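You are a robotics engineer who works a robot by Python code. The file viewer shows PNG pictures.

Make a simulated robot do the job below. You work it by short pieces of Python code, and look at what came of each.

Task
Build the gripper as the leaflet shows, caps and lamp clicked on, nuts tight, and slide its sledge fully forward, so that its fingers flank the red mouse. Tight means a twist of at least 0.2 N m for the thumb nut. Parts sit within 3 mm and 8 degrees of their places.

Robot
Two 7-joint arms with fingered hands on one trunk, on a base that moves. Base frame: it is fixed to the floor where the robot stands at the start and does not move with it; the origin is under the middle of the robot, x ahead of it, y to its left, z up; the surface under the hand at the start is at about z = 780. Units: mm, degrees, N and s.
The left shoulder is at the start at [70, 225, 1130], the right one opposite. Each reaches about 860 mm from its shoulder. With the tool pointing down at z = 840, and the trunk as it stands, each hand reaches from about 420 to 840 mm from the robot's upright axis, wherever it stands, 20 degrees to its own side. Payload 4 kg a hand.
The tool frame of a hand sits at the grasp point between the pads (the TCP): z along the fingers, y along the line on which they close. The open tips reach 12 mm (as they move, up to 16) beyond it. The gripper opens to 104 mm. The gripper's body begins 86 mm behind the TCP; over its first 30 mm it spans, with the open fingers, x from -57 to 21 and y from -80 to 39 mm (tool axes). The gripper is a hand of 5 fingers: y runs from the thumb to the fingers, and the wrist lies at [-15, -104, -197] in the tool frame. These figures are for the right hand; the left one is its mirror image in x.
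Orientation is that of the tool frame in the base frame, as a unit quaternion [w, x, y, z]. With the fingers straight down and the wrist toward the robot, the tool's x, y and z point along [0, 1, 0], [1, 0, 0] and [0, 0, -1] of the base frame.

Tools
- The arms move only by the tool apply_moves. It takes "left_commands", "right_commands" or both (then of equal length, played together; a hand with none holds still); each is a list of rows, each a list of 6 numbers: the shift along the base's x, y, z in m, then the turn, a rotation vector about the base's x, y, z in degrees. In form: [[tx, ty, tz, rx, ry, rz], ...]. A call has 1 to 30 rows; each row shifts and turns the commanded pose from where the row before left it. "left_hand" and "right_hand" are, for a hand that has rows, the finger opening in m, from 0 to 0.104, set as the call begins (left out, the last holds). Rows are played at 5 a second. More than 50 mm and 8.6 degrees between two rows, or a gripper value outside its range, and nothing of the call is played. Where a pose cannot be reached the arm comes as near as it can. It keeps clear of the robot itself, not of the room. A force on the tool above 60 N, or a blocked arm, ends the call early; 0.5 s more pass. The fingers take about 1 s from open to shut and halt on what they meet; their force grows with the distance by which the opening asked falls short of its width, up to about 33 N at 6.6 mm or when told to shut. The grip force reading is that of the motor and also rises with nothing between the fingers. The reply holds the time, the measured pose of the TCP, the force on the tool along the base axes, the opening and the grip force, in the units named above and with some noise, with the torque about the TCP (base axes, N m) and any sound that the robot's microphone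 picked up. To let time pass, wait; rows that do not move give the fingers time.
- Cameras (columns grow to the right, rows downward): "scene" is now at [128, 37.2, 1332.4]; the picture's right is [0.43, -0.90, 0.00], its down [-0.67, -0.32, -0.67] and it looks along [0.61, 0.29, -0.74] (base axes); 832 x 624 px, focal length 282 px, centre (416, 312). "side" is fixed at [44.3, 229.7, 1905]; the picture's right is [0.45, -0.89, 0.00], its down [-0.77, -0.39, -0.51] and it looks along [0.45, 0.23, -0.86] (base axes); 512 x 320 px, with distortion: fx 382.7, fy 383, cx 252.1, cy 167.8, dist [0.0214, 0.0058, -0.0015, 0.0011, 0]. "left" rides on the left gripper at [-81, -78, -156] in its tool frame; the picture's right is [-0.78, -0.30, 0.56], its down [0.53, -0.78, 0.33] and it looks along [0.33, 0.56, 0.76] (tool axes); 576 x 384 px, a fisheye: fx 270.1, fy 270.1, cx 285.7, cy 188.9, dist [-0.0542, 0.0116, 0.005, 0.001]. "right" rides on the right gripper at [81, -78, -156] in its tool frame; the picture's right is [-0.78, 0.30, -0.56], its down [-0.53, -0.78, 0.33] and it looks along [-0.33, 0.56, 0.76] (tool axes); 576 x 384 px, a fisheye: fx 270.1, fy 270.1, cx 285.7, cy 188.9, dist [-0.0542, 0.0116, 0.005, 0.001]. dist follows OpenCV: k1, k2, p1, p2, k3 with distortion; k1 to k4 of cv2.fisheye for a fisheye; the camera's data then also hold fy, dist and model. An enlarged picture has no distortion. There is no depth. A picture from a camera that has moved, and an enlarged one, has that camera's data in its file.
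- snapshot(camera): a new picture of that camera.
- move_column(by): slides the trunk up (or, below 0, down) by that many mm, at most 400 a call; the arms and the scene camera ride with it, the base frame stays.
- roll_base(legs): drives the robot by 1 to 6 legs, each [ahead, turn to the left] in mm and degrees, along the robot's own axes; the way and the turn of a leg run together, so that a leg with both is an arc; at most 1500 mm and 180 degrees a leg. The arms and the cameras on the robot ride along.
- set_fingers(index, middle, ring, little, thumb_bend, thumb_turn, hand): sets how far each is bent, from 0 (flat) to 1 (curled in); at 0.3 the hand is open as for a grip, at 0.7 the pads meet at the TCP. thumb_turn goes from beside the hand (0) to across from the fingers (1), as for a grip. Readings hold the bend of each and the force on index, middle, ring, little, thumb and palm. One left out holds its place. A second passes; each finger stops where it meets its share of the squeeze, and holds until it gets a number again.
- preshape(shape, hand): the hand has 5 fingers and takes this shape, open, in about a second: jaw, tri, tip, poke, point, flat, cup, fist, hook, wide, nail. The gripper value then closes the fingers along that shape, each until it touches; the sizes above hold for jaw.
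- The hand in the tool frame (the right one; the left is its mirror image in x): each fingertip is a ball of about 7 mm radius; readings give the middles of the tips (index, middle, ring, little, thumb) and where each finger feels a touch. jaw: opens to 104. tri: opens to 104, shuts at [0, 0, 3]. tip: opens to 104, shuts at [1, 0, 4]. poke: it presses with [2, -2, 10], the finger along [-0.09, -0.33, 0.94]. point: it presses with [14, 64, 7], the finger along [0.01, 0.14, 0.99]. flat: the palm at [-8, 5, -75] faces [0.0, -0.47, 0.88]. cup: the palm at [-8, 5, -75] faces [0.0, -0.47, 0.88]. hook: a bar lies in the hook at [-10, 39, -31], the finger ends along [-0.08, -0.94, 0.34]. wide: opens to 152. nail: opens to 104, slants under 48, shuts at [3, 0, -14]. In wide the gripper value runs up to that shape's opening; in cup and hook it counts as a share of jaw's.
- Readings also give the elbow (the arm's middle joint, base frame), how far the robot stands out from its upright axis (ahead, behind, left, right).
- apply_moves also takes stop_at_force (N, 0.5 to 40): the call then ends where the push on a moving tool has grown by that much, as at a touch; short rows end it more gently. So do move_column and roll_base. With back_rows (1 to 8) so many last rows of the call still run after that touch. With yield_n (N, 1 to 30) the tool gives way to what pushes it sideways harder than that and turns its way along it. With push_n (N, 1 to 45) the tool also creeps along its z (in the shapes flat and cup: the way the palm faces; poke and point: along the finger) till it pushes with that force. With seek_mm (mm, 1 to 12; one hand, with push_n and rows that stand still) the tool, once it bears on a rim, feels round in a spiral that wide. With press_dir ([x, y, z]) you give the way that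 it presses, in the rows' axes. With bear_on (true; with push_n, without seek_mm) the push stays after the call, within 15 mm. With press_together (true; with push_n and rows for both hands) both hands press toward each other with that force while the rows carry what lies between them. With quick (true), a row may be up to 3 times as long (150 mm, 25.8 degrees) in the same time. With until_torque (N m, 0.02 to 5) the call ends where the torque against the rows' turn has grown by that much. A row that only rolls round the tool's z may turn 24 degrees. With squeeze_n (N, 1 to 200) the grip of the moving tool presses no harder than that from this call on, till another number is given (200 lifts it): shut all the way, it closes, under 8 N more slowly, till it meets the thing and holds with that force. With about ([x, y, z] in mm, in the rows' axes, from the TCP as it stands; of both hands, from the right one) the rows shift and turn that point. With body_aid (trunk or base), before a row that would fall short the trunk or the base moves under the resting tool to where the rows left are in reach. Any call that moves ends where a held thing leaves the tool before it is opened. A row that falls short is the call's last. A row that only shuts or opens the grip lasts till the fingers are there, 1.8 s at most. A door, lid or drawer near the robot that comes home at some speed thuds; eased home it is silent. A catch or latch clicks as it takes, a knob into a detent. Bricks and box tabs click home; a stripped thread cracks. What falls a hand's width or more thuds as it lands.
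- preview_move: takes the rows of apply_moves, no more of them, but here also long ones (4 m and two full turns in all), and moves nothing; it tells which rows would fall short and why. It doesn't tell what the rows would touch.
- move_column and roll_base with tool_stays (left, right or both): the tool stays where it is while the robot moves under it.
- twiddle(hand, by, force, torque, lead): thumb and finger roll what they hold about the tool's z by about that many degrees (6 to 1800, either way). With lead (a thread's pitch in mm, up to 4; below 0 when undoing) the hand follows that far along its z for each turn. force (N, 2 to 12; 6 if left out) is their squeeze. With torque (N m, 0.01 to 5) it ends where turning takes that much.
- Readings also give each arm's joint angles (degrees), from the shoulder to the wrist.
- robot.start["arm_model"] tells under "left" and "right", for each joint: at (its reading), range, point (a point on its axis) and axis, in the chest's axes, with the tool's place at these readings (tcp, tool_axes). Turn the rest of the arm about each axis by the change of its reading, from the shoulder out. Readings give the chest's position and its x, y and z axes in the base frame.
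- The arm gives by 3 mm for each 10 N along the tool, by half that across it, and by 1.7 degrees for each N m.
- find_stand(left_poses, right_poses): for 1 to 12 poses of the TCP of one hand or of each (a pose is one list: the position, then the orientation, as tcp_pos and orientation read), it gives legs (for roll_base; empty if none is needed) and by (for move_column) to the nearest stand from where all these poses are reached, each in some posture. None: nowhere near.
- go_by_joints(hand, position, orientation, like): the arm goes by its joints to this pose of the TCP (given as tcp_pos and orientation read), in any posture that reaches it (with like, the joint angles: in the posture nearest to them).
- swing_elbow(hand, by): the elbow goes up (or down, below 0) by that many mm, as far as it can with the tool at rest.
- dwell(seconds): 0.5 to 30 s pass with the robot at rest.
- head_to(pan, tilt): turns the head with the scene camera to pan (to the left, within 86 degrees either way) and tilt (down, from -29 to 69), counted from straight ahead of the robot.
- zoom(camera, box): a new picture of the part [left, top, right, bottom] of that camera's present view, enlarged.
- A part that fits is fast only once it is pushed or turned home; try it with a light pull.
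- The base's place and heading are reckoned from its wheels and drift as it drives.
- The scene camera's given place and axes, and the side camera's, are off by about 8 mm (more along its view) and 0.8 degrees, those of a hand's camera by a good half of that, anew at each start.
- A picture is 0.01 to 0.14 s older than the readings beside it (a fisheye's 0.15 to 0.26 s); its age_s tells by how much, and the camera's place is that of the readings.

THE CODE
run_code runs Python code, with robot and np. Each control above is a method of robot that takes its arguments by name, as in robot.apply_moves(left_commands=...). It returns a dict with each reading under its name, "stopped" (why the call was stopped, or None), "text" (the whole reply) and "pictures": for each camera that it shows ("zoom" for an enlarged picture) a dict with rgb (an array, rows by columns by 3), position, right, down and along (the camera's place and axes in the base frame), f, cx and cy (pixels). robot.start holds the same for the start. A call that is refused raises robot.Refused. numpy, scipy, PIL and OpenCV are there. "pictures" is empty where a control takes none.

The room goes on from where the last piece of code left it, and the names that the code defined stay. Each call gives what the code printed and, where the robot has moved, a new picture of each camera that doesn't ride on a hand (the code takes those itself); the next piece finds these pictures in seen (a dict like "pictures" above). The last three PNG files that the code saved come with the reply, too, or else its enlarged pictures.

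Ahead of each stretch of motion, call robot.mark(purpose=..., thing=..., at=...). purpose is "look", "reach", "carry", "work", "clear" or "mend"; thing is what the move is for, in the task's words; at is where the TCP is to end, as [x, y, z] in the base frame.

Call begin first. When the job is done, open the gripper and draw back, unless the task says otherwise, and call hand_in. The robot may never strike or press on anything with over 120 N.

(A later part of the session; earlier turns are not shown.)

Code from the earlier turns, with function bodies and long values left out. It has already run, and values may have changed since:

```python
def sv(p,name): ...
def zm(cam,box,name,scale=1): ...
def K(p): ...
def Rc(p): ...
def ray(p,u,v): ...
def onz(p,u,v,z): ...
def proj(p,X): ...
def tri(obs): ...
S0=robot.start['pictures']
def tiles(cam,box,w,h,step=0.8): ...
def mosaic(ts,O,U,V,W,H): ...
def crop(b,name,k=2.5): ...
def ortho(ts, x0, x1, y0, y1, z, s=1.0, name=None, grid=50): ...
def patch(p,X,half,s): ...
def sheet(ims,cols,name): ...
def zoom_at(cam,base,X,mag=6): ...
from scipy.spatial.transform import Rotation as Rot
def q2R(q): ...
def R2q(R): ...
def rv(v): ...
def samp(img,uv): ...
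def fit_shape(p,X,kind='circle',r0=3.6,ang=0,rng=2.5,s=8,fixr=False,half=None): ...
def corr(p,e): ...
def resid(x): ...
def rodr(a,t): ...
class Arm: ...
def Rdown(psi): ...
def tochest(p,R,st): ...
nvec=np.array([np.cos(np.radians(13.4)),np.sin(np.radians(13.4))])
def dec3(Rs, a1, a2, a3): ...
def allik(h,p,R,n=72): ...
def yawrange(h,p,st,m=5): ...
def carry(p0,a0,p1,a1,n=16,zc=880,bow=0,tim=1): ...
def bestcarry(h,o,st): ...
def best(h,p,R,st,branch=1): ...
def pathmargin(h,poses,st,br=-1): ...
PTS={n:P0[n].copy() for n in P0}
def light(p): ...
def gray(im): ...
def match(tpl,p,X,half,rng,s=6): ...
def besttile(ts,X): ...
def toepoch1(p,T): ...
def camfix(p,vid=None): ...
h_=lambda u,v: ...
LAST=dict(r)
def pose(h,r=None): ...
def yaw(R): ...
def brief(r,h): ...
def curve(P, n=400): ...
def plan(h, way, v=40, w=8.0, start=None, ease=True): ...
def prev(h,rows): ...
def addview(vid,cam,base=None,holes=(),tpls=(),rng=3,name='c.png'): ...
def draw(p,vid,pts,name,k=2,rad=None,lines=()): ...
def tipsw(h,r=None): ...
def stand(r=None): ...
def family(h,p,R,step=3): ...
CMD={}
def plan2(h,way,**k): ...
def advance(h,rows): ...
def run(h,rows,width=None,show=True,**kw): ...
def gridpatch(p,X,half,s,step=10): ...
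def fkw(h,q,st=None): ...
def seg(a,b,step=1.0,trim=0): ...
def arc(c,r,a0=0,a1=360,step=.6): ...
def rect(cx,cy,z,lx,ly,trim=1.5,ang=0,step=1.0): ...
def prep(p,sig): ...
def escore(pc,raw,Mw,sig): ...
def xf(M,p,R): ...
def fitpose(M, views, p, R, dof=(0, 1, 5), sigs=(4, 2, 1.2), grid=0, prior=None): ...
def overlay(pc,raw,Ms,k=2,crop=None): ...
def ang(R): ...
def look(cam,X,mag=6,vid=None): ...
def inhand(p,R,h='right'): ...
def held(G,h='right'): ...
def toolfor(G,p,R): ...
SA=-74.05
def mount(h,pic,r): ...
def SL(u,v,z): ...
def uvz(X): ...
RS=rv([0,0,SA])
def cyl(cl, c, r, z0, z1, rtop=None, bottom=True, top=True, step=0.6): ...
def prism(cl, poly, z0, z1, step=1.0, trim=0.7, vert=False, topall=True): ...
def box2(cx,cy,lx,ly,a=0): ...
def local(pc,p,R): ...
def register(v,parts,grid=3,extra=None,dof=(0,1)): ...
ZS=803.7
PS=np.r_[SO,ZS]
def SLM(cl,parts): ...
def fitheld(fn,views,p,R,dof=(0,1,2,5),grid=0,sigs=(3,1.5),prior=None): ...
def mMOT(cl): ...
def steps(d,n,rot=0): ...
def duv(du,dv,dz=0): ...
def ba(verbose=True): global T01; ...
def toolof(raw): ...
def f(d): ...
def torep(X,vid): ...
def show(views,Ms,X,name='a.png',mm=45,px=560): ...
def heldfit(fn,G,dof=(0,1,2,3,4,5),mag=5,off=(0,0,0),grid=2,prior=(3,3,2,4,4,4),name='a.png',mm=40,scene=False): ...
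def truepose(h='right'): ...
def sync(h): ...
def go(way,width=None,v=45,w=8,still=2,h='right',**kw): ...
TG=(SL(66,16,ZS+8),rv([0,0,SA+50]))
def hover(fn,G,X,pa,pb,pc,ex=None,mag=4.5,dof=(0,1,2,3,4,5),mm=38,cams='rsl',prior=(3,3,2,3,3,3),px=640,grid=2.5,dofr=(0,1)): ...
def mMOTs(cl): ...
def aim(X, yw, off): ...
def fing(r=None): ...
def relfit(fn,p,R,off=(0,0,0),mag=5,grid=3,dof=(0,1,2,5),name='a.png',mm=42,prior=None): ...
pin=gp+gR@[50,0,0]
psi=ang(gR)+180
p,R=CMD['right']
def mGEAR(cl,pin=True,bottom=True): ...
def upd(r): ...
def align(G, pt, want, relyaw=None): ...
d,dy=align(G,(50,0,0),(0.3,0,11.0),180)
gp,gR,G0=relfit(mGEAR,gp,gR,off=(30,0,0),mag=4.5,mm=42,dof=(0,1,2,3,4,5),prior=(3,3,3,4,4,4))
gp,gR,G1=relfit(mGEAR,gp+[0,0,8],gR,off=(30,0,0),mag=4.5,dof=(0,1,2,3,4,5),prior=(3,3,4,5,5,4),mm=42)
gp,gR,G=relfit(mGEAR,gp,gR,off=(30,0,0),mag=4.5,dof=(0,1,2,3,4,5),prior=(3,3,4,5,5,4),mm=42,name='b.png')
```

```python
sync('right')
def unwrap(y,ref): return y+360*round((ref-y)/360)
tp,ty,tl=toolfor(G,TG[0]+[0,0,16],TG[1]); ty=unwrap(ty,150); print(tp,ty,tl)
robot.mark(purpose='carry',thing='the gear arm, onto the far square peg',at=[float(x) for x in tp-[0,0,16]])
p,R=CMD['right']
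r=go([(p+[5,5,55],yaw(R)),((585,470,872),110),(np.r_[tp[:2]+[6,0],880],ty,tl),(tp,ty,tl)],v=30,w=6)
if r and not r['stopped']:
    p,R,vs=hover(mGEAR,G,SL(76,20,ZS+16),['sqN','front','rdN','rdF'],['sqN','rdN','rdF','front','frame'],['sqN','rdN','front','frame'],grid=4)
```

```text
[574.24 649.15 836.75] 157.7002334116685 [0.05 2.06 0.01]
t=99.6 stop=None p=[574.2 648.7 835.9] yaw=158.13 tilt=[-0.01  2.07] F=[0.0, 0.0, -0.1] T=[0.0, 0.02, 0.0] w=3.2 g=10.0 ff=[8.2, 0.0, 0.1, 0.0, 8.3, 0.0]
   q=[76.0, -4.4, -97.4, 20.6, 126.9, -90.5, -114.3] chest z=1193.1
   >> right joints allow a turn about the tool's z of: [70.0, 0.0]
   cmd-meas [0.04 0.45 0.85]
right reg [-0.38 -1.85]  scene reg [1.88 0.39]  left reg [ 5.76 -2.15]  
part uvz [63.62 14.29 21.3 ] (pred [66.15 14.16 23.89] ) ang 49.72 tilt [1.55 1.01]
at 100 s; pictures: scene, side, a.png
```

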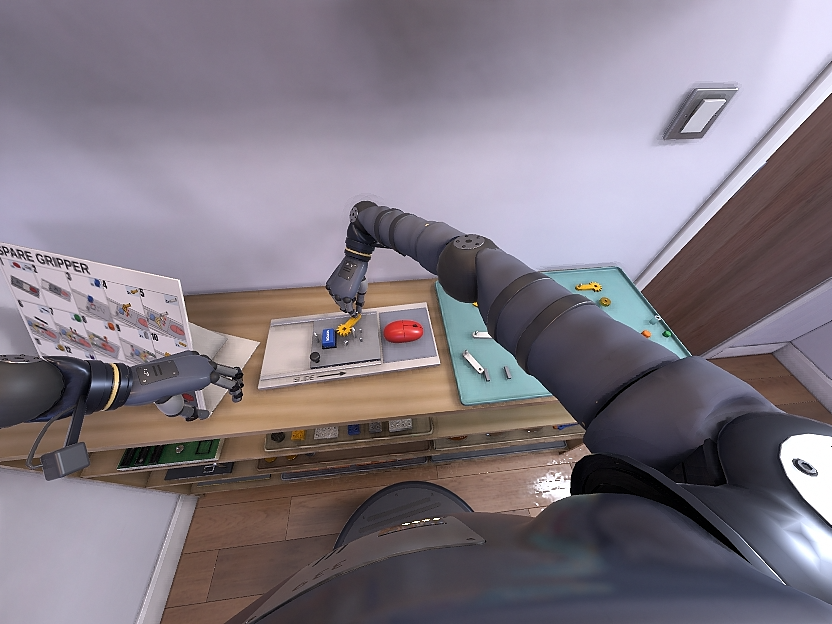

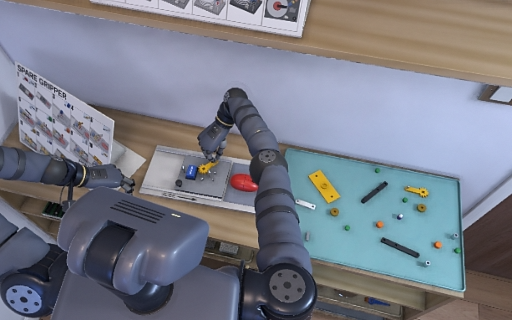

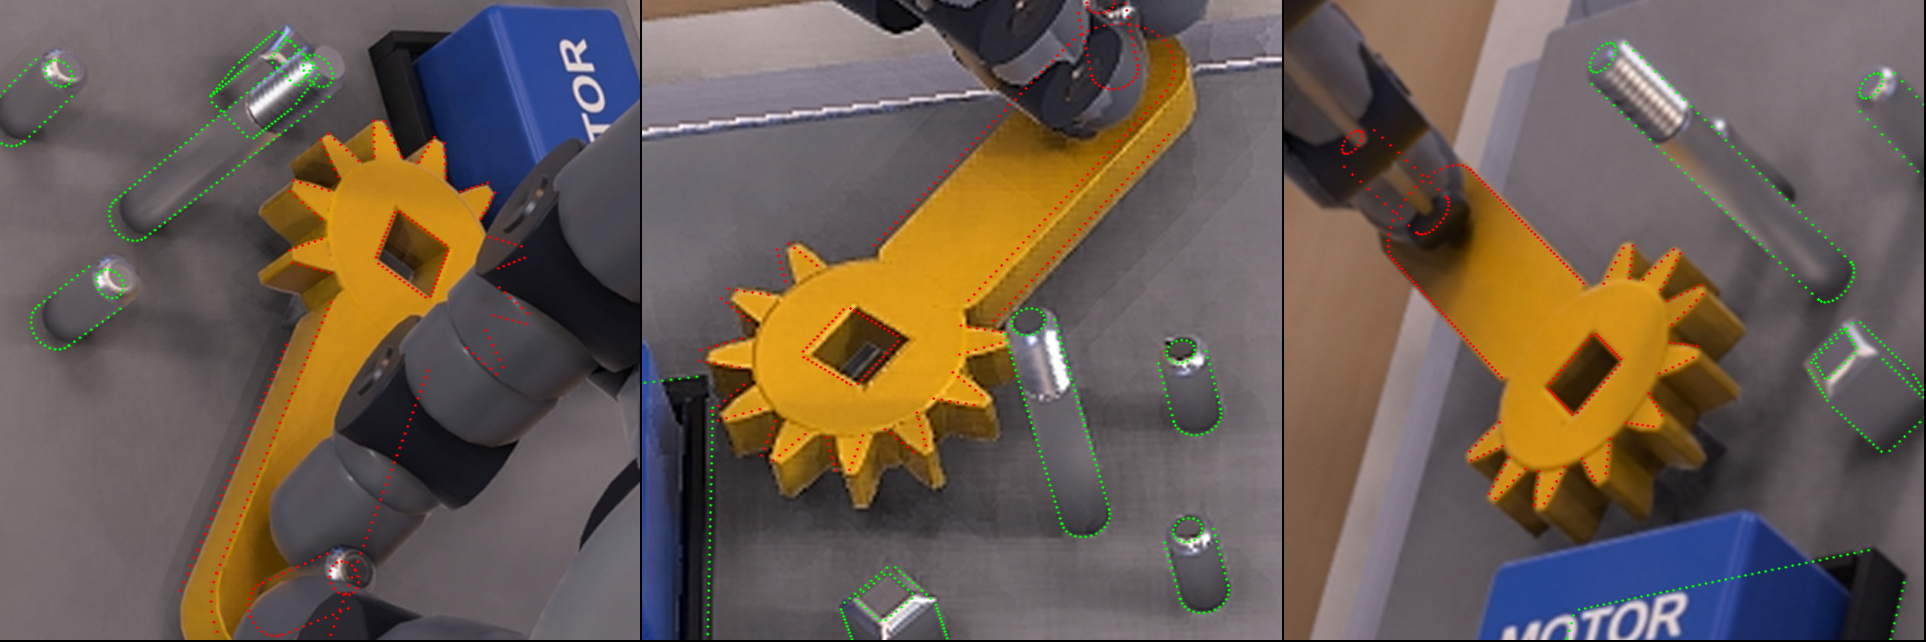

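```python
def register(v,parts,grid=3,extra=None,dof=(0,1),init=(0,0,0)):
    pc,raw=v[:2]; cl=local(pc,PS,RS); M=SLM(cl,parts) if parts else np.zeros((0,6))
    if extra is not None: M=np.vstack([M,extra(cl)])
    h,w=raw['rgb'].shape[:2]; uv=proj(pc,xf(M,PS,RS)[:,:3]); M=M[(uv[:,0]>8)&(uv[:,0]<w-8)&(uv[:,1]>8)&(uv[:,1]<h-8)]
    p,R=fitpose(M,[(pc,raw)],PS+np.array(init),RS,dof=(0,1),grid=grid,sigs=(2.5,1.2))
    if len(dof)>2:
        # search along the line of sight, then refine
        d=xf(M,p,R)[:,:3].mean(0)-pc['position']; d/=abs(d[2])
        c=[(escore(pc,raw,xf(M,p+d*t,R),1.5),t) for t in np.arange(-6,6.1,.5)]; p=p+d*max(c)[1]
        p,R=fitpose(M,[(pc,raw)],p,R,dof=dof,sigs=(1.8,1.2))
    q=dict(pc); dR=RS@R.T; q['position']=PS+dR@(pc['position']-p); q['right'],q['down'],q['along']=Rc(pc)@dR.T
    return q,raw,xf(M,PS,RS),p-PS,ang(R)-SA
X=SL(76,12,ZS+14)
va=register(look('right',X,4),['front','rdN','rdF','frame'],dof=(0,1,2,5),init=(0,-1,0)); print(va[3:])
vb=register(look('scene',X),['sqN','rdN','rdF','front'],init=(2,0,0)); print(vb[3:])
vc=register(look('left',X,7),['sqN','rdN','front'],init=(5,-2,0)); print(vc[3:])
tp,tR=toolof(va[1]); p0,R0_=tp+tR@G[0]-va[3],tR@G[1]; print('pred',uvz(p0)-[0,0,ZS])
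for vs in([va],[vb,vc],[va,vb],[va,vc],[va,vb,vc]):
    p,R,Ms=fitheld(mGEAR,vs,p0,R0_,dof=(0,1),grid=3,sigs=(2.5,)); p,R,Ms=fitheld(mGEAR,vs,p,R,dof=(0,1,2,3,4,5),sigs=(2,1.2),prior=(3,3,3,3,3,3))
    print(uvz(p)-[0,0,ZS],round(ang(R)-SA,2),np.degrees(Rot.from_matrix(rv([0,0,-ang(R)])@R).as_rotvec())[:2])
show(vs,Ms,X,mm=42,px=640)
```

```text
(array([-3.12, -0.31, -1.12]), np.float64(0.6027695717710202))
(array([2.06, 0.44, 0.  ]), np.float64(0.0))
(array([ 4.52, -1.6 ,  0.  ]), np.float64(0.0))
pred [68.38 16.37 25.02]
[66.86 16.07 23.56] 49.17 [ 0.8  -0.28]
[64.39 14.81 20.39] 50.44 [3.85 2.36]
[64.26 14.81 20.35] 49.53 [1.24 1.18]
[64.52 15.3  21.12] 49.57 [1.08 0.88]
[64.38 14.99 20.78] 49.72 [1.39 1.72]
at 100 s; pictures: a.png
```

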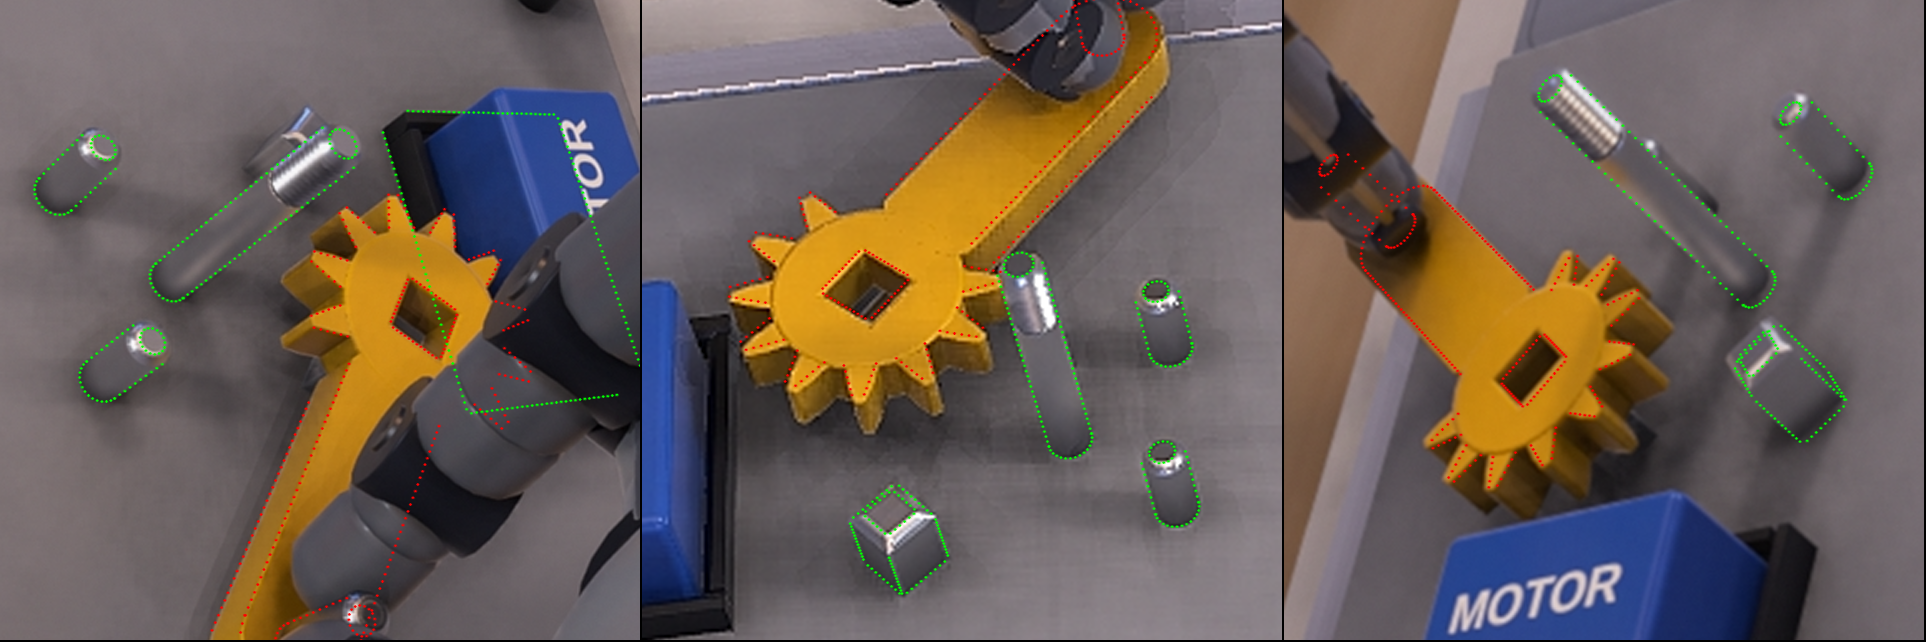

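```python
def nudge(p,R,pt,Rt,G,wt=.7):
    w=Rot.from_matrix(Rt@R.T).as_rotvec(); w[:2]*=wt; dR=Rot.from_rotvec(w).as_matrix()
    arm=-CMD['right'][1]@G[0]   # from the part's origin to the TCP
    d=np.array(pt)-p+dR@arm-arm
    return [[float(x) for x in np.r_[d/1000,np.degrees(w)]]]
def hover(fn,G,X,pa,pb,pc,ex=None,mag=4,dof=(0,1,2,3,4,5),mm=42,cams='rsl',prior=(3,3,3,3,3,3),px=640,grid=3,dofr=(0,1,2,5),p0=None,pairs=True):
    vs=[]
    for c,cam,parts,m,ini in(('r','right',pa,mag,(-1,0,0)),('s','scene',pb,6,(2,.4,0)),('l','left',pc,7,(4.5,-2,0))):
        if c in cams:
            v=register(look(cam,X,m),parts,extra=ex,dof=dofr if c=='r' else (0,1),init=ini,grid=3.5 if c!='s' else 1.5); vs.append(v); print(cam,'reg',v[3],round(v[4],2),end='  ')
    if p0 is None:
        tp,tR=toolof(vs[0][1]) if cams[0]=='r' else truepose(); p0,R0_=tp+tR@G[0]-(vs[0][3] if cams[0]=='r' else 0),tR@G[1]
    else: p0,R0_=p0
    print('\npred',uvz(p0)-[0,0,ZS])
    # start: the best place along the first camera's line of sight
    p,R,Ms=fitheld(fn,vs[:1],p0,R0_,dof=(0,1),grid=grid,sigs=(2.5,1.5))
    d=p-vs[0][0]['position']; d/=abs(d[2]); Ml=[fn(local(v[0],p,R)) for v in vs]
    if len(vs)>1: p=p+d*max((sum(escore(v[0],v[1],xf(m,p+d*t,R),1.5) for v,m in zip(vs,Ml)),t) for t in np.arange(-6,6.1,.25))[1]
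    sets=([[0,1],[0,2],[1,2]] if pairs and len(vs)==3 else [])+[list(range(len(vs)))]
    for s_ in sets:
        pp,RR,Ms=fitheld(fn,[vs[i] for i in s_],p,R,dof=dof,sigs=(2,1.2),prior=[prior[i] for i in dof])
        print(s_,'uvz',uvz(pp)-[0,0,ZS],'ang',round(ang(RR)-SA,2),'tilt',np.degrees(Rot.from_matrix(rv([0,0,-ang(RR)])@RR).as_rotvec())[:2])
    show(vs,Ms,X,mm=mm,px=px); return pp,RR,vs
rows=nudge(p,R,SL(66,16,ZS+21),TG[1],G); print(rows)
r=run('right',rows+[[0]*6]+steps([0,0,-6],4),stop_at_force=2.5); fing()
p,R,vs=hover(mGEAR,G,X,['front','rdN','rdF','frame'],['sqN','rdN','rdF','front'],['sqN','rdN','front'])
```

```text
[[0.0013993562328688967, -0.0008161859075205911, 0.0011755354044454371, -1.3811501330867526, -0.697750147742062, 0.3071507552139836]]
t=100.9 stop=stopped in row 4 (right hand): the force on the tool changed by as much as was asked; the commanded pose now lies on the row's line, as far along as the tool got p=[575.8 647.2 837.4] yaw=157.98 tilt=[-1.12  1.04] F=[-1.5, 0.2, -0.5] T=[-0.01, 0.0, 0.01] w=2.8 g=10.6 ff=[9.4, 0.0, 0.0, 0.1, 7.8, 0.0]
   q=[76.4, -5.0, -97.8, 20.1, 126.0, -90.6, -113.6] chest z=1193.1
   >> right joints allow a turn about the tool's z of: [70.0, 0.0]
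   >> stopped in row 4 (right hand): the force on the tool changed by as much as was asked; the commanded pose now lies on the row's line, as far along as the tool got
   cmd-meas [-1.79  1.06 -0.43]
   tips [[1.7, 7.1, 4.1], [-8.6, -2.5, -59.2], [-24.8, -4.1, -65.4], [-36.1, -5.3, -70.2], [-0.8, -7.7, 2.2]] 
   touch [[0.7, 3.2, 4.2], None, None, None, [0.0, -2.9, 3.0]] [9.4, 0.0, 0.0, 0.1, 7.8, 0.0] [0.69, 1.0, 1.0, 1.0, 0.68, 1.0]
right reg [-2.8   1.63 -0.21] 0.46  scene reg [ 0.25 -0.66  0.  ] 0.0  left reg [ 4.55 -1.53  0.  ] 0.0  
pred [69.57 17.73 23.3 ]
[0, 1] uvz [66.29 16.43 19.07] ang 49.69 tilt [ 1.76 -2.82]
[0, 2] uvz [66.09 16.36 18.61] ang 50.29 tilt [ 0.48 -1.5 ]
[1, 2] uvz [65.75 16.55 19.14] ang 49.9 tilt [ 0.15 -4.24]
[0, 1, 2] uvz [65.99 16.51 18.86] ang 50.4 tilt [ 0.92 -3.03]
at 101 s; pictures: scene, side, a.png
```

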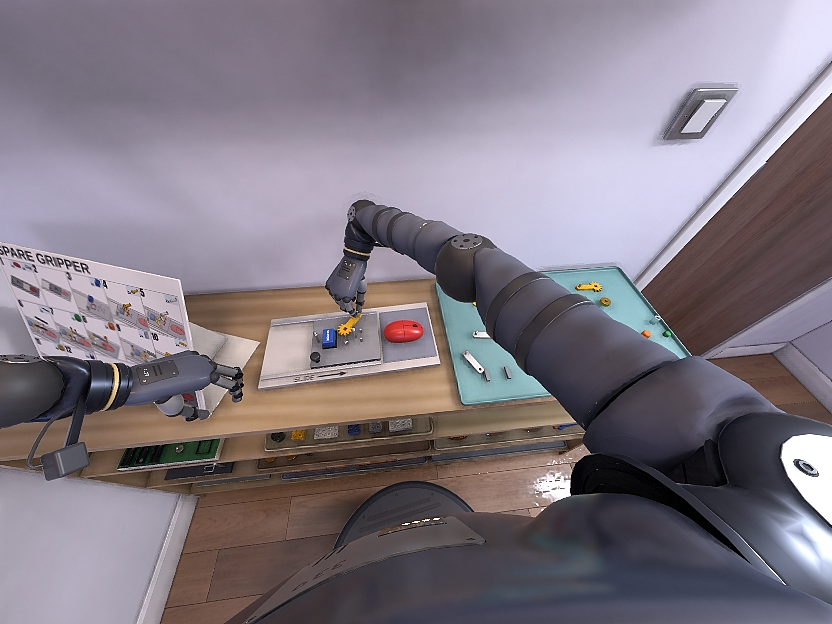

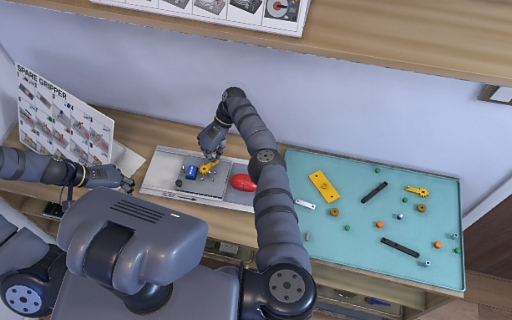

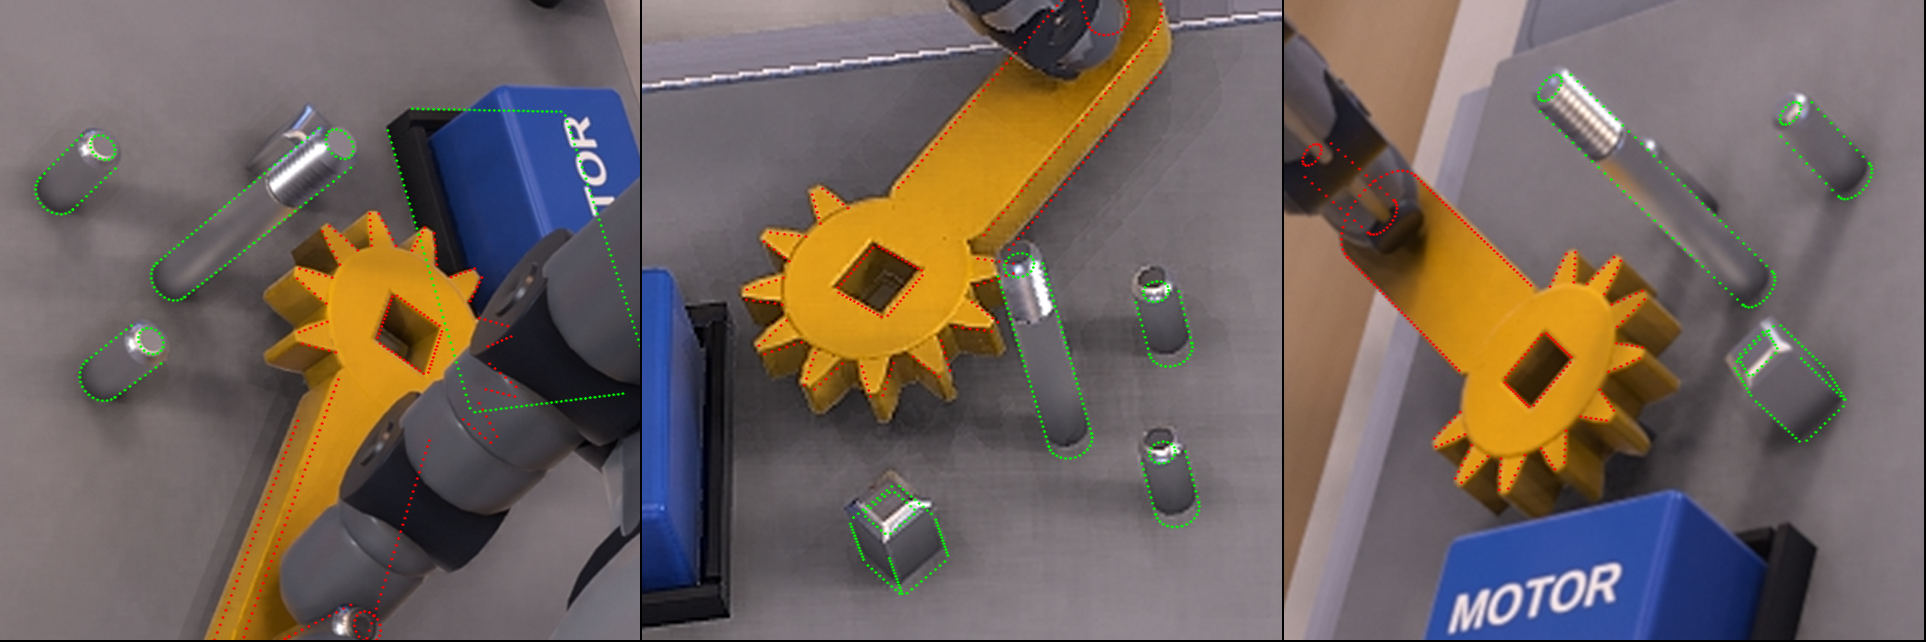

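```python
def register(v,parts,grid=3,extra=None,dof=(0,1),init=(0,0,0),sigs=(2.5,1.2)):
    pc,raw=v[:2]; cl=local(pc,PS,RS); M=SLM(cl,parts) if parts else np.zeros((0,6))
    if extra is not None: M=np.vstack([M,extra(cl)])
    h,w=raw['rgb'].shape[:2]; uv=proj(pc,xf(M,PS,RS)[:,:3]); M=M[(uv[:,0]>8)&(uv[:,0]<w-8)&(uv[:,1]>8)&(uv[:,1]<h-8)]
    p=PS+np.array(init,float); R=RS; fine=raw['cam']!='right'; st=.25 if fine else .4; sg=1.0 if raw['cam']=='scene' else 1.5
    g=np.arange(-grid,grid+.01,st); p=p+max((escore(pc,raw,xf(M,p+[a,b,0],R),sg),(a,b,0)) for a in g for b in g)[1]
    p,R=fitpose(M,[(pc,raw)],p,R,dof=(0,1),sigs=(sg,))
    if len(dof)>2:
        d=xf(M,p,R)[:,:3].mean(0)-pc['position']; d/=abs(d[2])
        c=[(escore(pc,raw,xf(M,p+d*t,R),1.5),t) for t in np.arange(-6,6.1,.5)]; p=p+d*max(c)[1]
        p,R=fitpose(M,[(pc,raw)],p,R,dof=dof,sigs=(1.8,1.2))
    q=dict(pc); dR=RS@R.T; q['position']=PS+dR@(pc['position']-p); q['right'],q['down'],q['along']=Rc(pc)@dR.T
    return q,raw,xf(M,PS,RS),p-PS,ang(R)-SA
p,R,vs=hover(mGEAR,G,SL(82,28,ZS+16),['front','rdN','rdF','frame'],['sqN','rdN','rdF','front','frame'],['sqN','rdN','front'],p0=(p,R),prior=(3,3,3,8,8,4),mm=50)
print(LAST['right_contact_force'],LAST['right_ft_torque'])
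```

```text
right reg [-3.75  2.21 -1.52] 0.66  scene reg [2.01 0.33 0.  ] 0.0  left reg [ 6.26 -2.33  0.  ] 0.0  
pred [65.99 16.51 18.86]
[0, 1] uvz [65.6  16.06 17.91] ang 50.03 tilt [-0.44 -2.18]
[0, 2] uvz [65.53 16.16 18.1 ] ang 50.07 tilt [ 0.57 -1.33]
[1, 2] uvz [65.73 16.18 17.92] ang 50.3 tilt [ 0.45 -2.68]
[0, 1, 2] uvz [65.59 16.1  18.01] ang 50.2 tilt [ 0.12 -1.7 ]
[-1.5, 0.2, -0.5] [-0.01, 0.0, 0.01]
at 101 s; pictures: a.png
```

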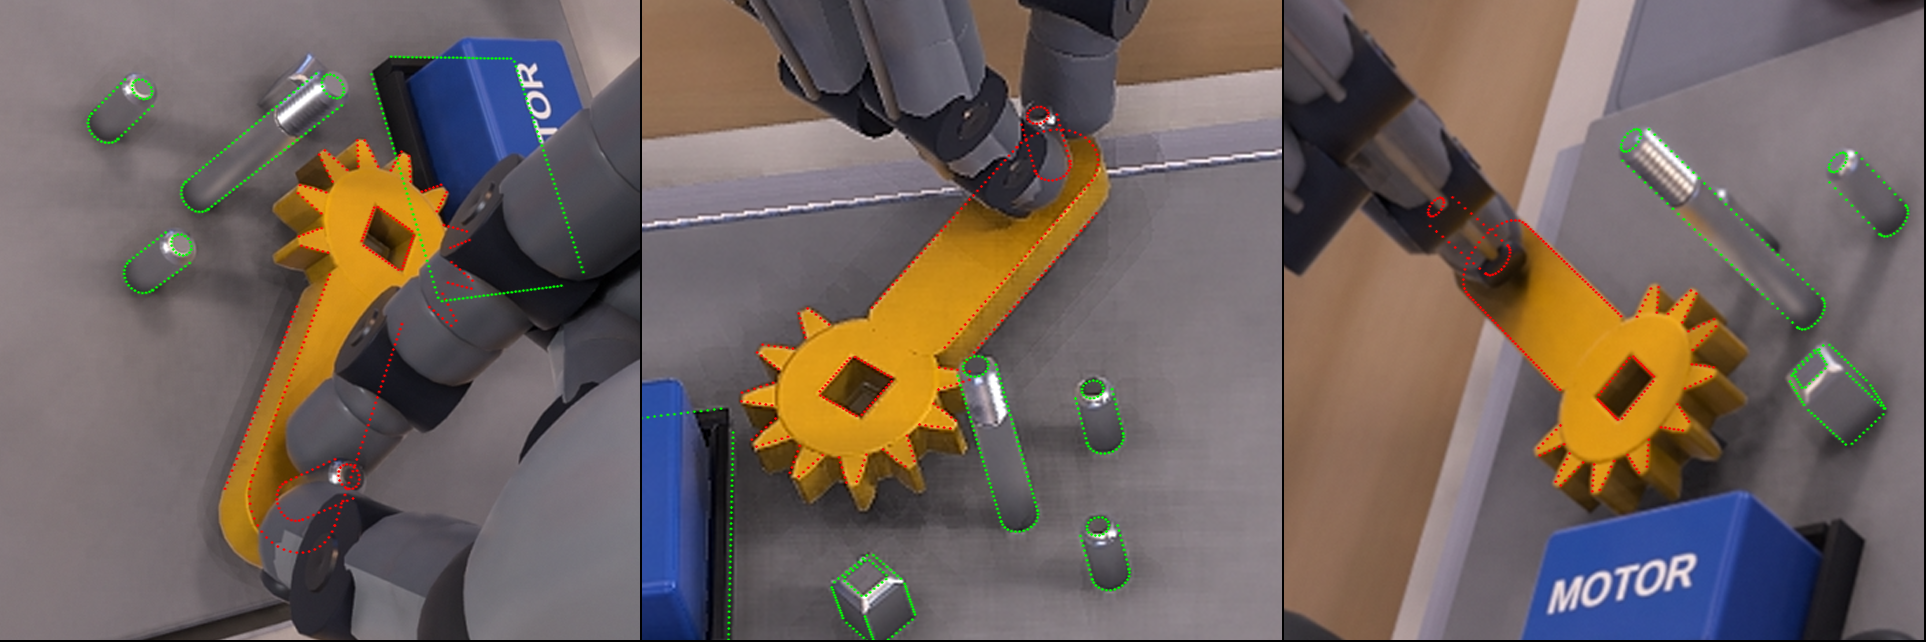

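```python
y=CMD['right'][1][:,1]*[1,1,0]
r=run('right',steps(y*1.0+[0,0,-1.5],1)+steps([0,0,-11.5],6),stop_at_force=4); fing()
p,R,vs=hover(mGEAR,G,SL(82,28,ZS+10),['front','rdN','rdF','frame'],['sqN','rdN','rdF','front','frame'],['sqN','rdN','front'],p0=(SL(66,16,ZS+9),R),prior=(3,3,3,8,8,4),mm=50)
```

```text
t=103.2 stop=stopped in row 7 (right hand): the force on the tool changed by as much as was asked; the commanded pose now lies on the row's line, as far along as the tool got p=[575.6 647.7 824.4] yaw=158.14 tilt=[-1.28  1.07] F=[0.1, 0.3, 1.3] T=[0.03, 0.01, -0.02] w=3.2 g=9.7 ff=[9.5, 0.0, 0.1, 0.0, 8.6, 0.0]
   q=[74.2, -12.1, -98.3, 5.1, 125.6, -94.3, -120.5] chest z=1193.4
   >> right joints allow a turn about the tool's z of: [0.0, 0.0]
   >> stopped in row 7 (right hand): the force on the tool changed by as much as was asked; the commanded pose now lies on the row's line, as far along as the tool got
   cmd-meas [-0.49  0.45  0.25]
   tips [[1.3, 5.7, 4.3], [-8.6, -2.5, -59.2], [-24.8, -4.1, -65.4], [-36.1, -5.3, -70.2], [0.7, -8.2, 3.5]] 
   touch [[0.9, 2.2, 4.2], None, None, None, [1.2, -4.0, 3.8]] [9.5, 0.0, 0.1, 0.0, 8.6, 0.0] [0.7, 1.0, 1.0, 1.0, 0.69, 1.0]
right reg [-1.54  1.13  0.31] 0.55  scene reg [2.05 0.26 0.  ] 0.0  left reg [ 6.12 -2.27  0.  ] 0.0  
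pred [66. 16.  9.]
[0, 1] uvz [66.06 16.21  8.13] ang 49.44 tilt [ 0.53 -0.36]
[0, 2] uvz [65.73 16.31  7.92] ang 49.84 tilt [0.08 1.01]
[1, 2] uvz [65.82 16.57  7.81] ang 50.25 tilt [0.68 0.02]
[0, 1, 2] uvz [65.81 16.3   8.  ] ang 50.0 tilt [ 0.29 -0.05]
at 103 s; pictures: scene, side, a.png
```

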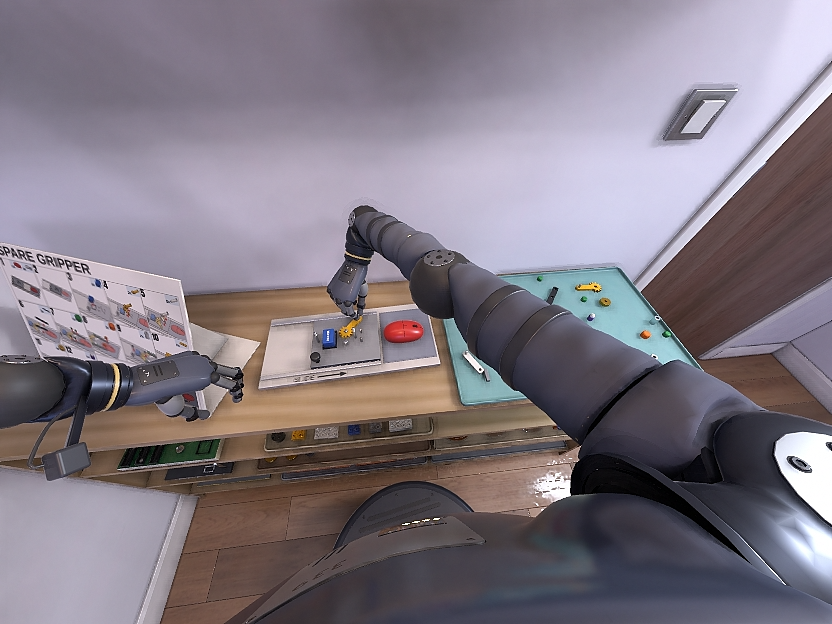

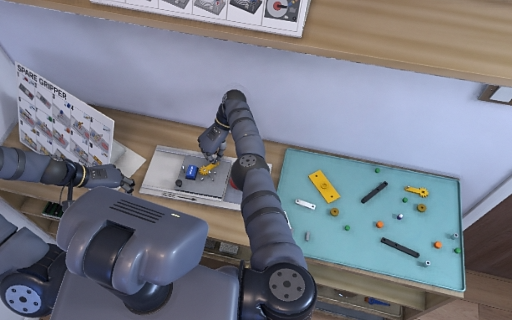

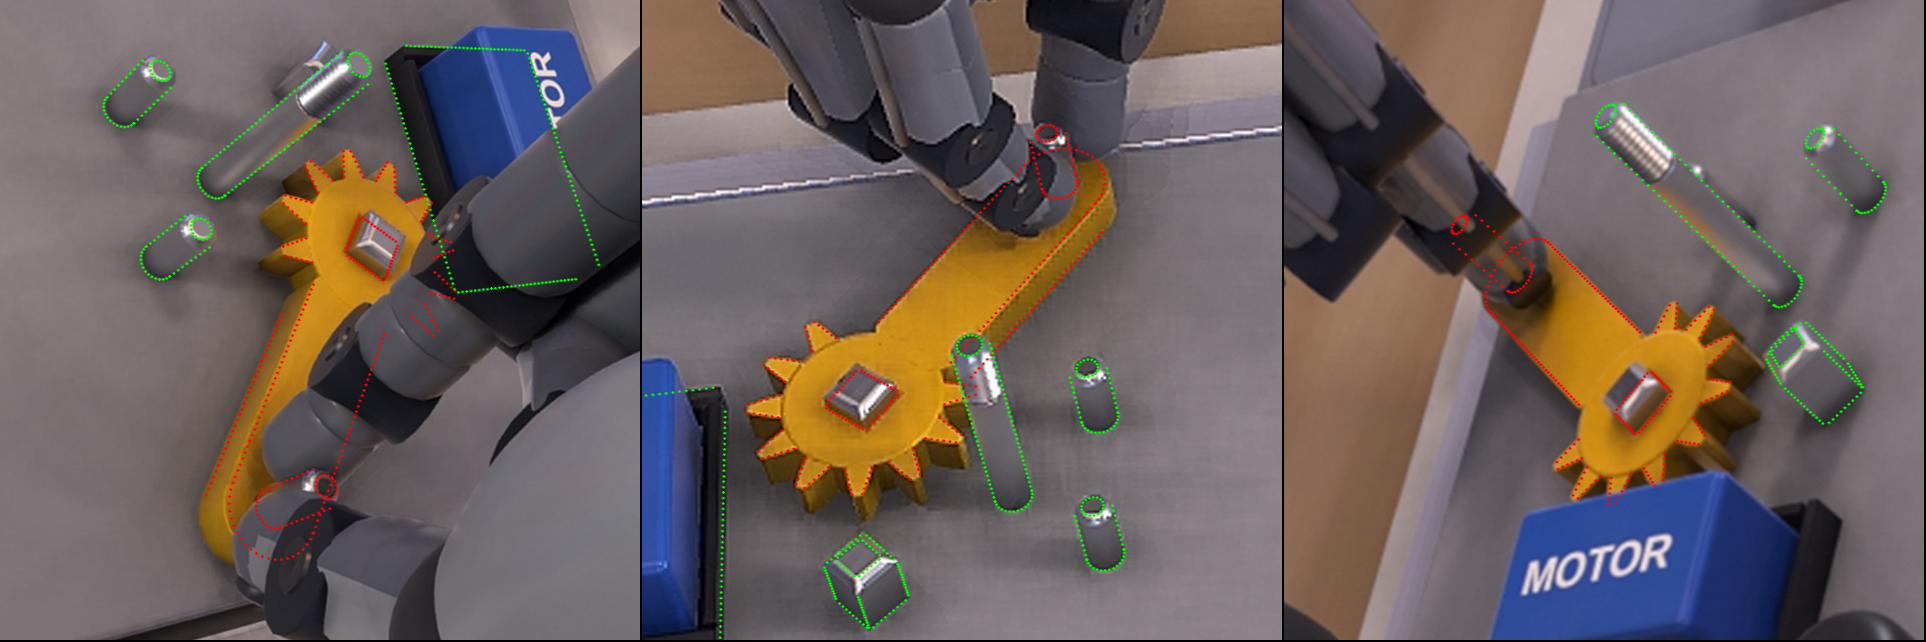

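```python
sc=camfix(dict(S0['side'],cam='side'))
print([round(onz(sc,u/2.5,v/2.5,783.5)[:2]@nvec) for u,v in((245,265),(480,313),(700,355))])
NW=864
def clearance(rows,h='right'):
    p,R=CMD[h]; m=1e9
    for x in rows:
        p=p+np.array(x[:3])*1000; R=rv(x[3:])@R
        for pt,rad in(([81,-78,-156],36),([-15,-104,-197],58),([-58,41,-50],0),([-58,41,-110],0),([24,45,-60],0),([-58,-68,-110],0),([24,-68,-110],0),([0,45,-25],0)):
            m=min(m,NW-(p+R@pt)[:2]@nvec-rad)
    return m
def lean(psi,a,b=0): return a*Rdown(psi)[:,1]+b*Rdown(psi)[:,0]
def go(way,width=None,v=45,w=8,still=2,h='right',pre=0,**kw):
    rows=[[0]*6]*pre+plan2(h,way,v=v,w=w)+[[0]*6]*still
    pr=rows
    if len(rows)>30:
        # preview with pairs of rows merged
        pr=[]
        for i in range(0,len(rows),2):
            a=np.array(rows[i:i+2],float); R=np.eye(3)
            for x in a: R=rv(x[3:])@R
            pr.append([float(t) for t in np.r_[a[:,:3].sum(0),np.degrees(Rot.from_matrix(R).as_rotvec())]])
    pv=robot.preview_move(**{h+'_commands':pr})['text']; c=clearance(rows,h)
    if 'fall short' in pv or c<8: print('NOT RUN',len(rows),'wall',c,pv); return None
    print('rows',len(rows),'wall',round(c))
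    return run(h,rows,width=width,**kw)
b=look('scene',PTS['gB']+[0,20,0]); s_=look('side',PTS['gB'])
gp,gR,Ms=fitheld(mGEAR,[b,s_],PTS['gB'],rv([0,0,101.5]),dof=(0,1,5),grid=2); print(gp,ang(gR))
pin=gp+gR@[50,0,0]; psi=ang(gR)-180; print(pin,psi)
p,R=CMD['right']
robot.mark(purpose='clear',thing='the first gear arm',at=[float(x) for x in p+[0,0,40]])
r=go([(p+[0,0,30],158,[-1.2,1,0]),(p+[-4,-12,48],155)],width=15,v=20,still=0,pre=2)
robot.mark(purpose='reach',thing="the second gear arm's pin",at=[float(pin[0]),float(pin[1]),805.])
r=go([((575,480,890),95),((670,230,880),0),((pin[0]-15,pin[1]+10,860),psi+8,lean(psi,13)),((pin[0],pin[1],828),psi,lean(psi,13))],w=8.3,v=45)
if r: gp,gR,G=relfit(mGEAR,gp,gR,off=(30,0,0),mag=4.5,grid=4,mm=50); print('pin',G[0]+G[1]@[50,0,9.3])
```

```text
[859, 858, 862]
[793.64  -0.47 793.31] 100.7872730079691
[784.28  48.65 793.31] -79.2127269920309
NOT RUN 6 wall -1.7997154451816186 every row is in reach
right fingertips at the last pose, as now bent (base frame): [[566.0, 637.0, 869.0], [577.0, 642.0, 932.0], [586.0, 657.0, 938.0], [592.0, 667.0, 943.0], [580.0, 632.0, 870.0]]
NOT RUN 32 wall 4.702360366902894 every row is in reach
right fingertips at the last pose, as now bent (base frame): [[788.0, 43.0, 825.0], [764.0, 46.0, 884.0], [746.0, 45.0, 886.0], [733.0, 43.0, 888.0], [784.0, 57.0, 826.0]]
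at 103 s; pictures: scene, side, 493_zoom.png, 495_zoom.png
```

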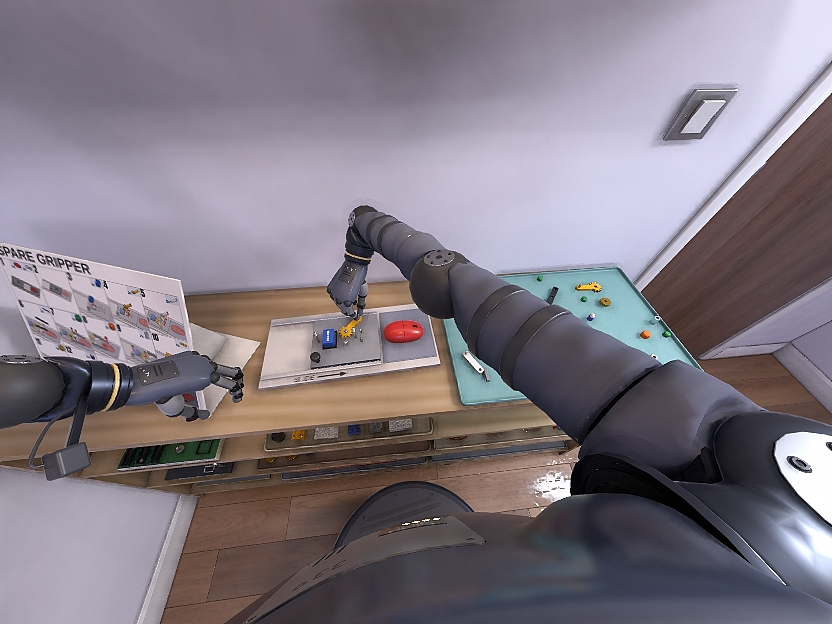

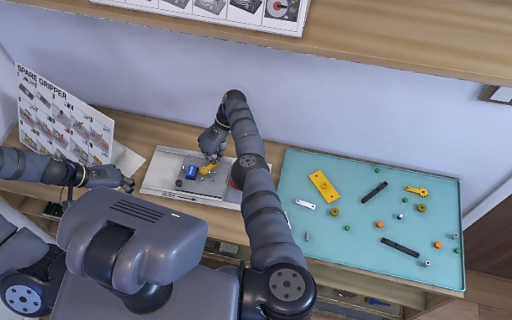

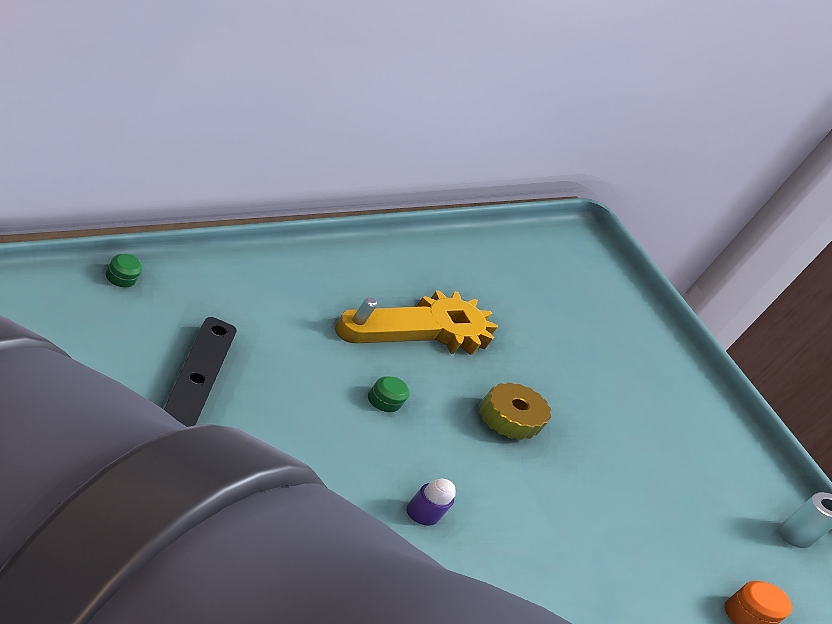

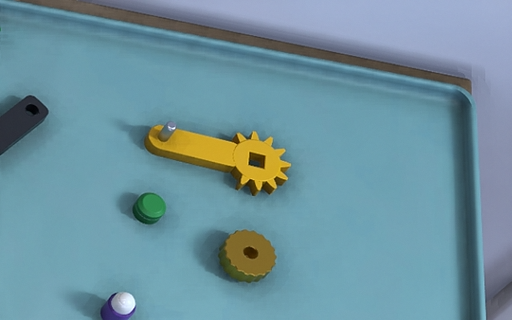

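```python
NW=860
def clearance(rows,h='right'):
    p,R=CMD[h]; ms=[]
    for x in [[0]*6]+rows:
        p=p+np.array(x[:3])*1000; R=rv(x[3:])@R
        ms.append(min(NW-(p+R@pt)[:2]@nvec-rad for pt,rad in(([81,-78,-156],34),([-15,-104,-197],48),([-58,41,-50],0),([-58,41,-110],0),([24,45,-60],0),([-58,-68,-110],0),([24,-68,-110],0),([0,45,-25],0))))
    return 99 if ms[0]<8 and min(ms)>ms[0]-1 and ms[-1]>8 else min(ms)
p,R=CMD['right']
robot.mark(purpose='clear',thing='the first gear arm',at=[float(x) for x in p+[-12,-8,48]])
r=go([(p+[0,0,28],158,[-1.3,1,0]),(p+[-12,-8,48],155)],width=15,v=20,still=0,pre=2)
if r and not r['stopped']:
    robot.mark(purpose='reach',thing="the second gear arm's pin",at=[float(pin[0]),float(pin[1]),805.])
    r=go([((565,480,890),95),((660,230,880),0),((pin[0]-20,pin[1]+10,860),psi+8,lean(psi,14)),((pin[0],pin[1],828),psi,lean(psi,14))],w=8.3,v=45)
    if r: gp,gR,G=relfit(mGEAR,gp,gR,off=(30,0,0),mag=4.5,grid=4,mm=50); print('pin',G[0]+G[1]@[50,0,9.3])
```

```text
rows 6 wall 99
t=105.7 stop=None p=[565.3 640.5 873.5] yaw=155.09 tilt=[-0.25 -0.03] F=[0.9, 0.5, 0.3] T=[-0.04, 0.02, -0.04] w=17.8 g=0.1 ff=[0.0, 0.1, 0.0, 0.0, 0.1, 0.0]
   q=[78.3, 7.3, -91.1, 45.2, 120.6, -84.5, -99.0] chest z=1193.5
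   >> right joints allow a turn about the tool's z of: [70.0, -30.0]
   cmd-meas [-2.19 -0.35 -0.85]
NOT RUN 32 wall 7.428286876556172 every row is in reach
right fingertips at the last pose, as now bent (base frame): [[790.0, 34.0, 825.0], [765.0, 48.0, 873.0], [747.0, 48.0, 876.0], [734.0, 46.0, 880.0], [783.0, 63.0, 826.0]]
at 106 s; pictures: scene, side
```

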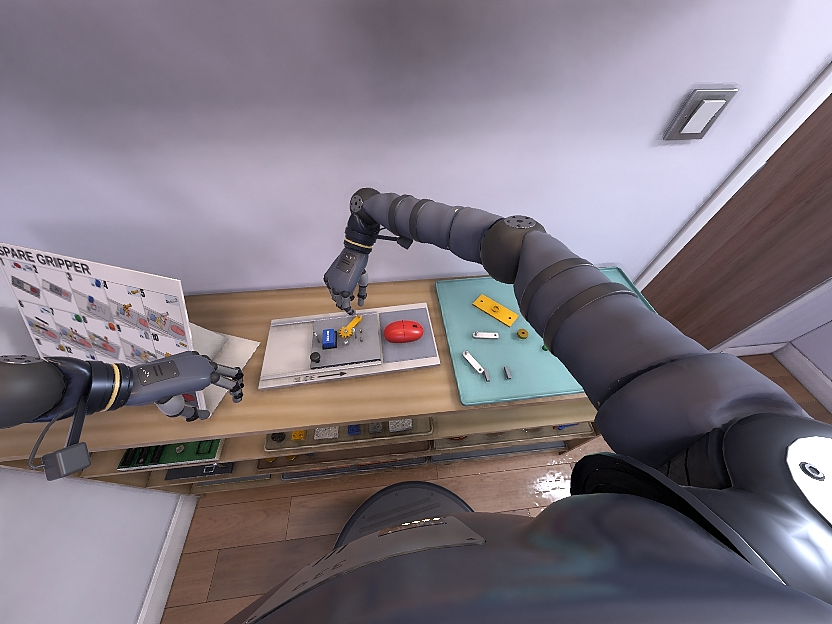

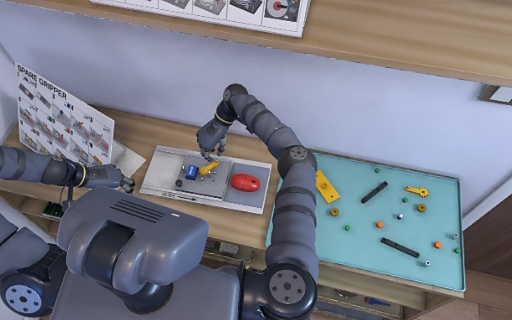

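```python
r=go([((565,480,890),95),((660,230,880),0),((pin[0]-20,pin[1]+10,860),psi+8,lean(psi,17)),((pin[0],pin[1],828),psi,lean(psi,17))],w=8.5,v=48,still=1)
def relfit(fn,p,R,off=(0,0,0),mag=5,grid=3,dof=(0,1,2,5),name='a.png',mm=42,prior=None):
    a=look('right',p+R@np.array(off,float),mag); tp,tR=toolof(a[1])
    p,R,Ms=fitheld(fn,[a],p,R,dof=(0,1,5),grid=grid)
    d=p+R@np.array(off,float)-a[0]['position']; d/=abs(d[2]); M=fn(local(a[0],p,R))
    p=p+d*max((escore(*a,xf(M,p+d*t,R),1.5),t) for t in np.arange(-6,6.1,.5))[1]
    p,R,Ms=fitheld(fn,[a],p,R,dof=dof,sigs=(2,1.2),prior=prior)
    G=(tR.T@(p-tp),tR.T@R); print('in tool',G[0],'yaw rel',round((ang(R)-yaw(tR)+180)%360-180,2),'tilt',np.degrees(Rot.from_matrix(rv([0,0,-ang(R)])@R).as_rotvec())[:2],'world',p)
    show([a],Ms,p+R@np.array(off,float),mm=mm,px=700,name=name); return p,R,G
if r: gp,gR,G=relfit(mGEAR,gp,gR,off=(30,0,0),mag=4.5,grid=4,mm=50); print('pin',G[0]+G[1]@[50,0,9.3])
```

```text
rows 30 wall 16
t=112.1 stop=None p=[784.5  48.9 829. ] yaw=-79.34 tilt=[  3.06 -16.69] F=[0.0, -1.6, 0.5] T=[0.01, 0.0, -0.01] w=17.8 g=0.0 ff=[0.1, 0.0, 0.0, 0.0, 0.1, 0.0]
   q=[71.5, 67.4, -97.0, 71.7, 46.8, -68.2, 130.5] chest z=1192.4
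   >> right joints allow a turn about the tool's z of: [60.0, -150.0]
   cmd-meas [-0.22 -0.25 -1.  ]
in tool [-11.58  47.83  33.78] yaw rel -179.93 tilt [0. 0.] world [790.5    1.06 793.56]
pin [-8.9  -2.16 24.82]
at 112 s; pictures: scene, side, a.png
```

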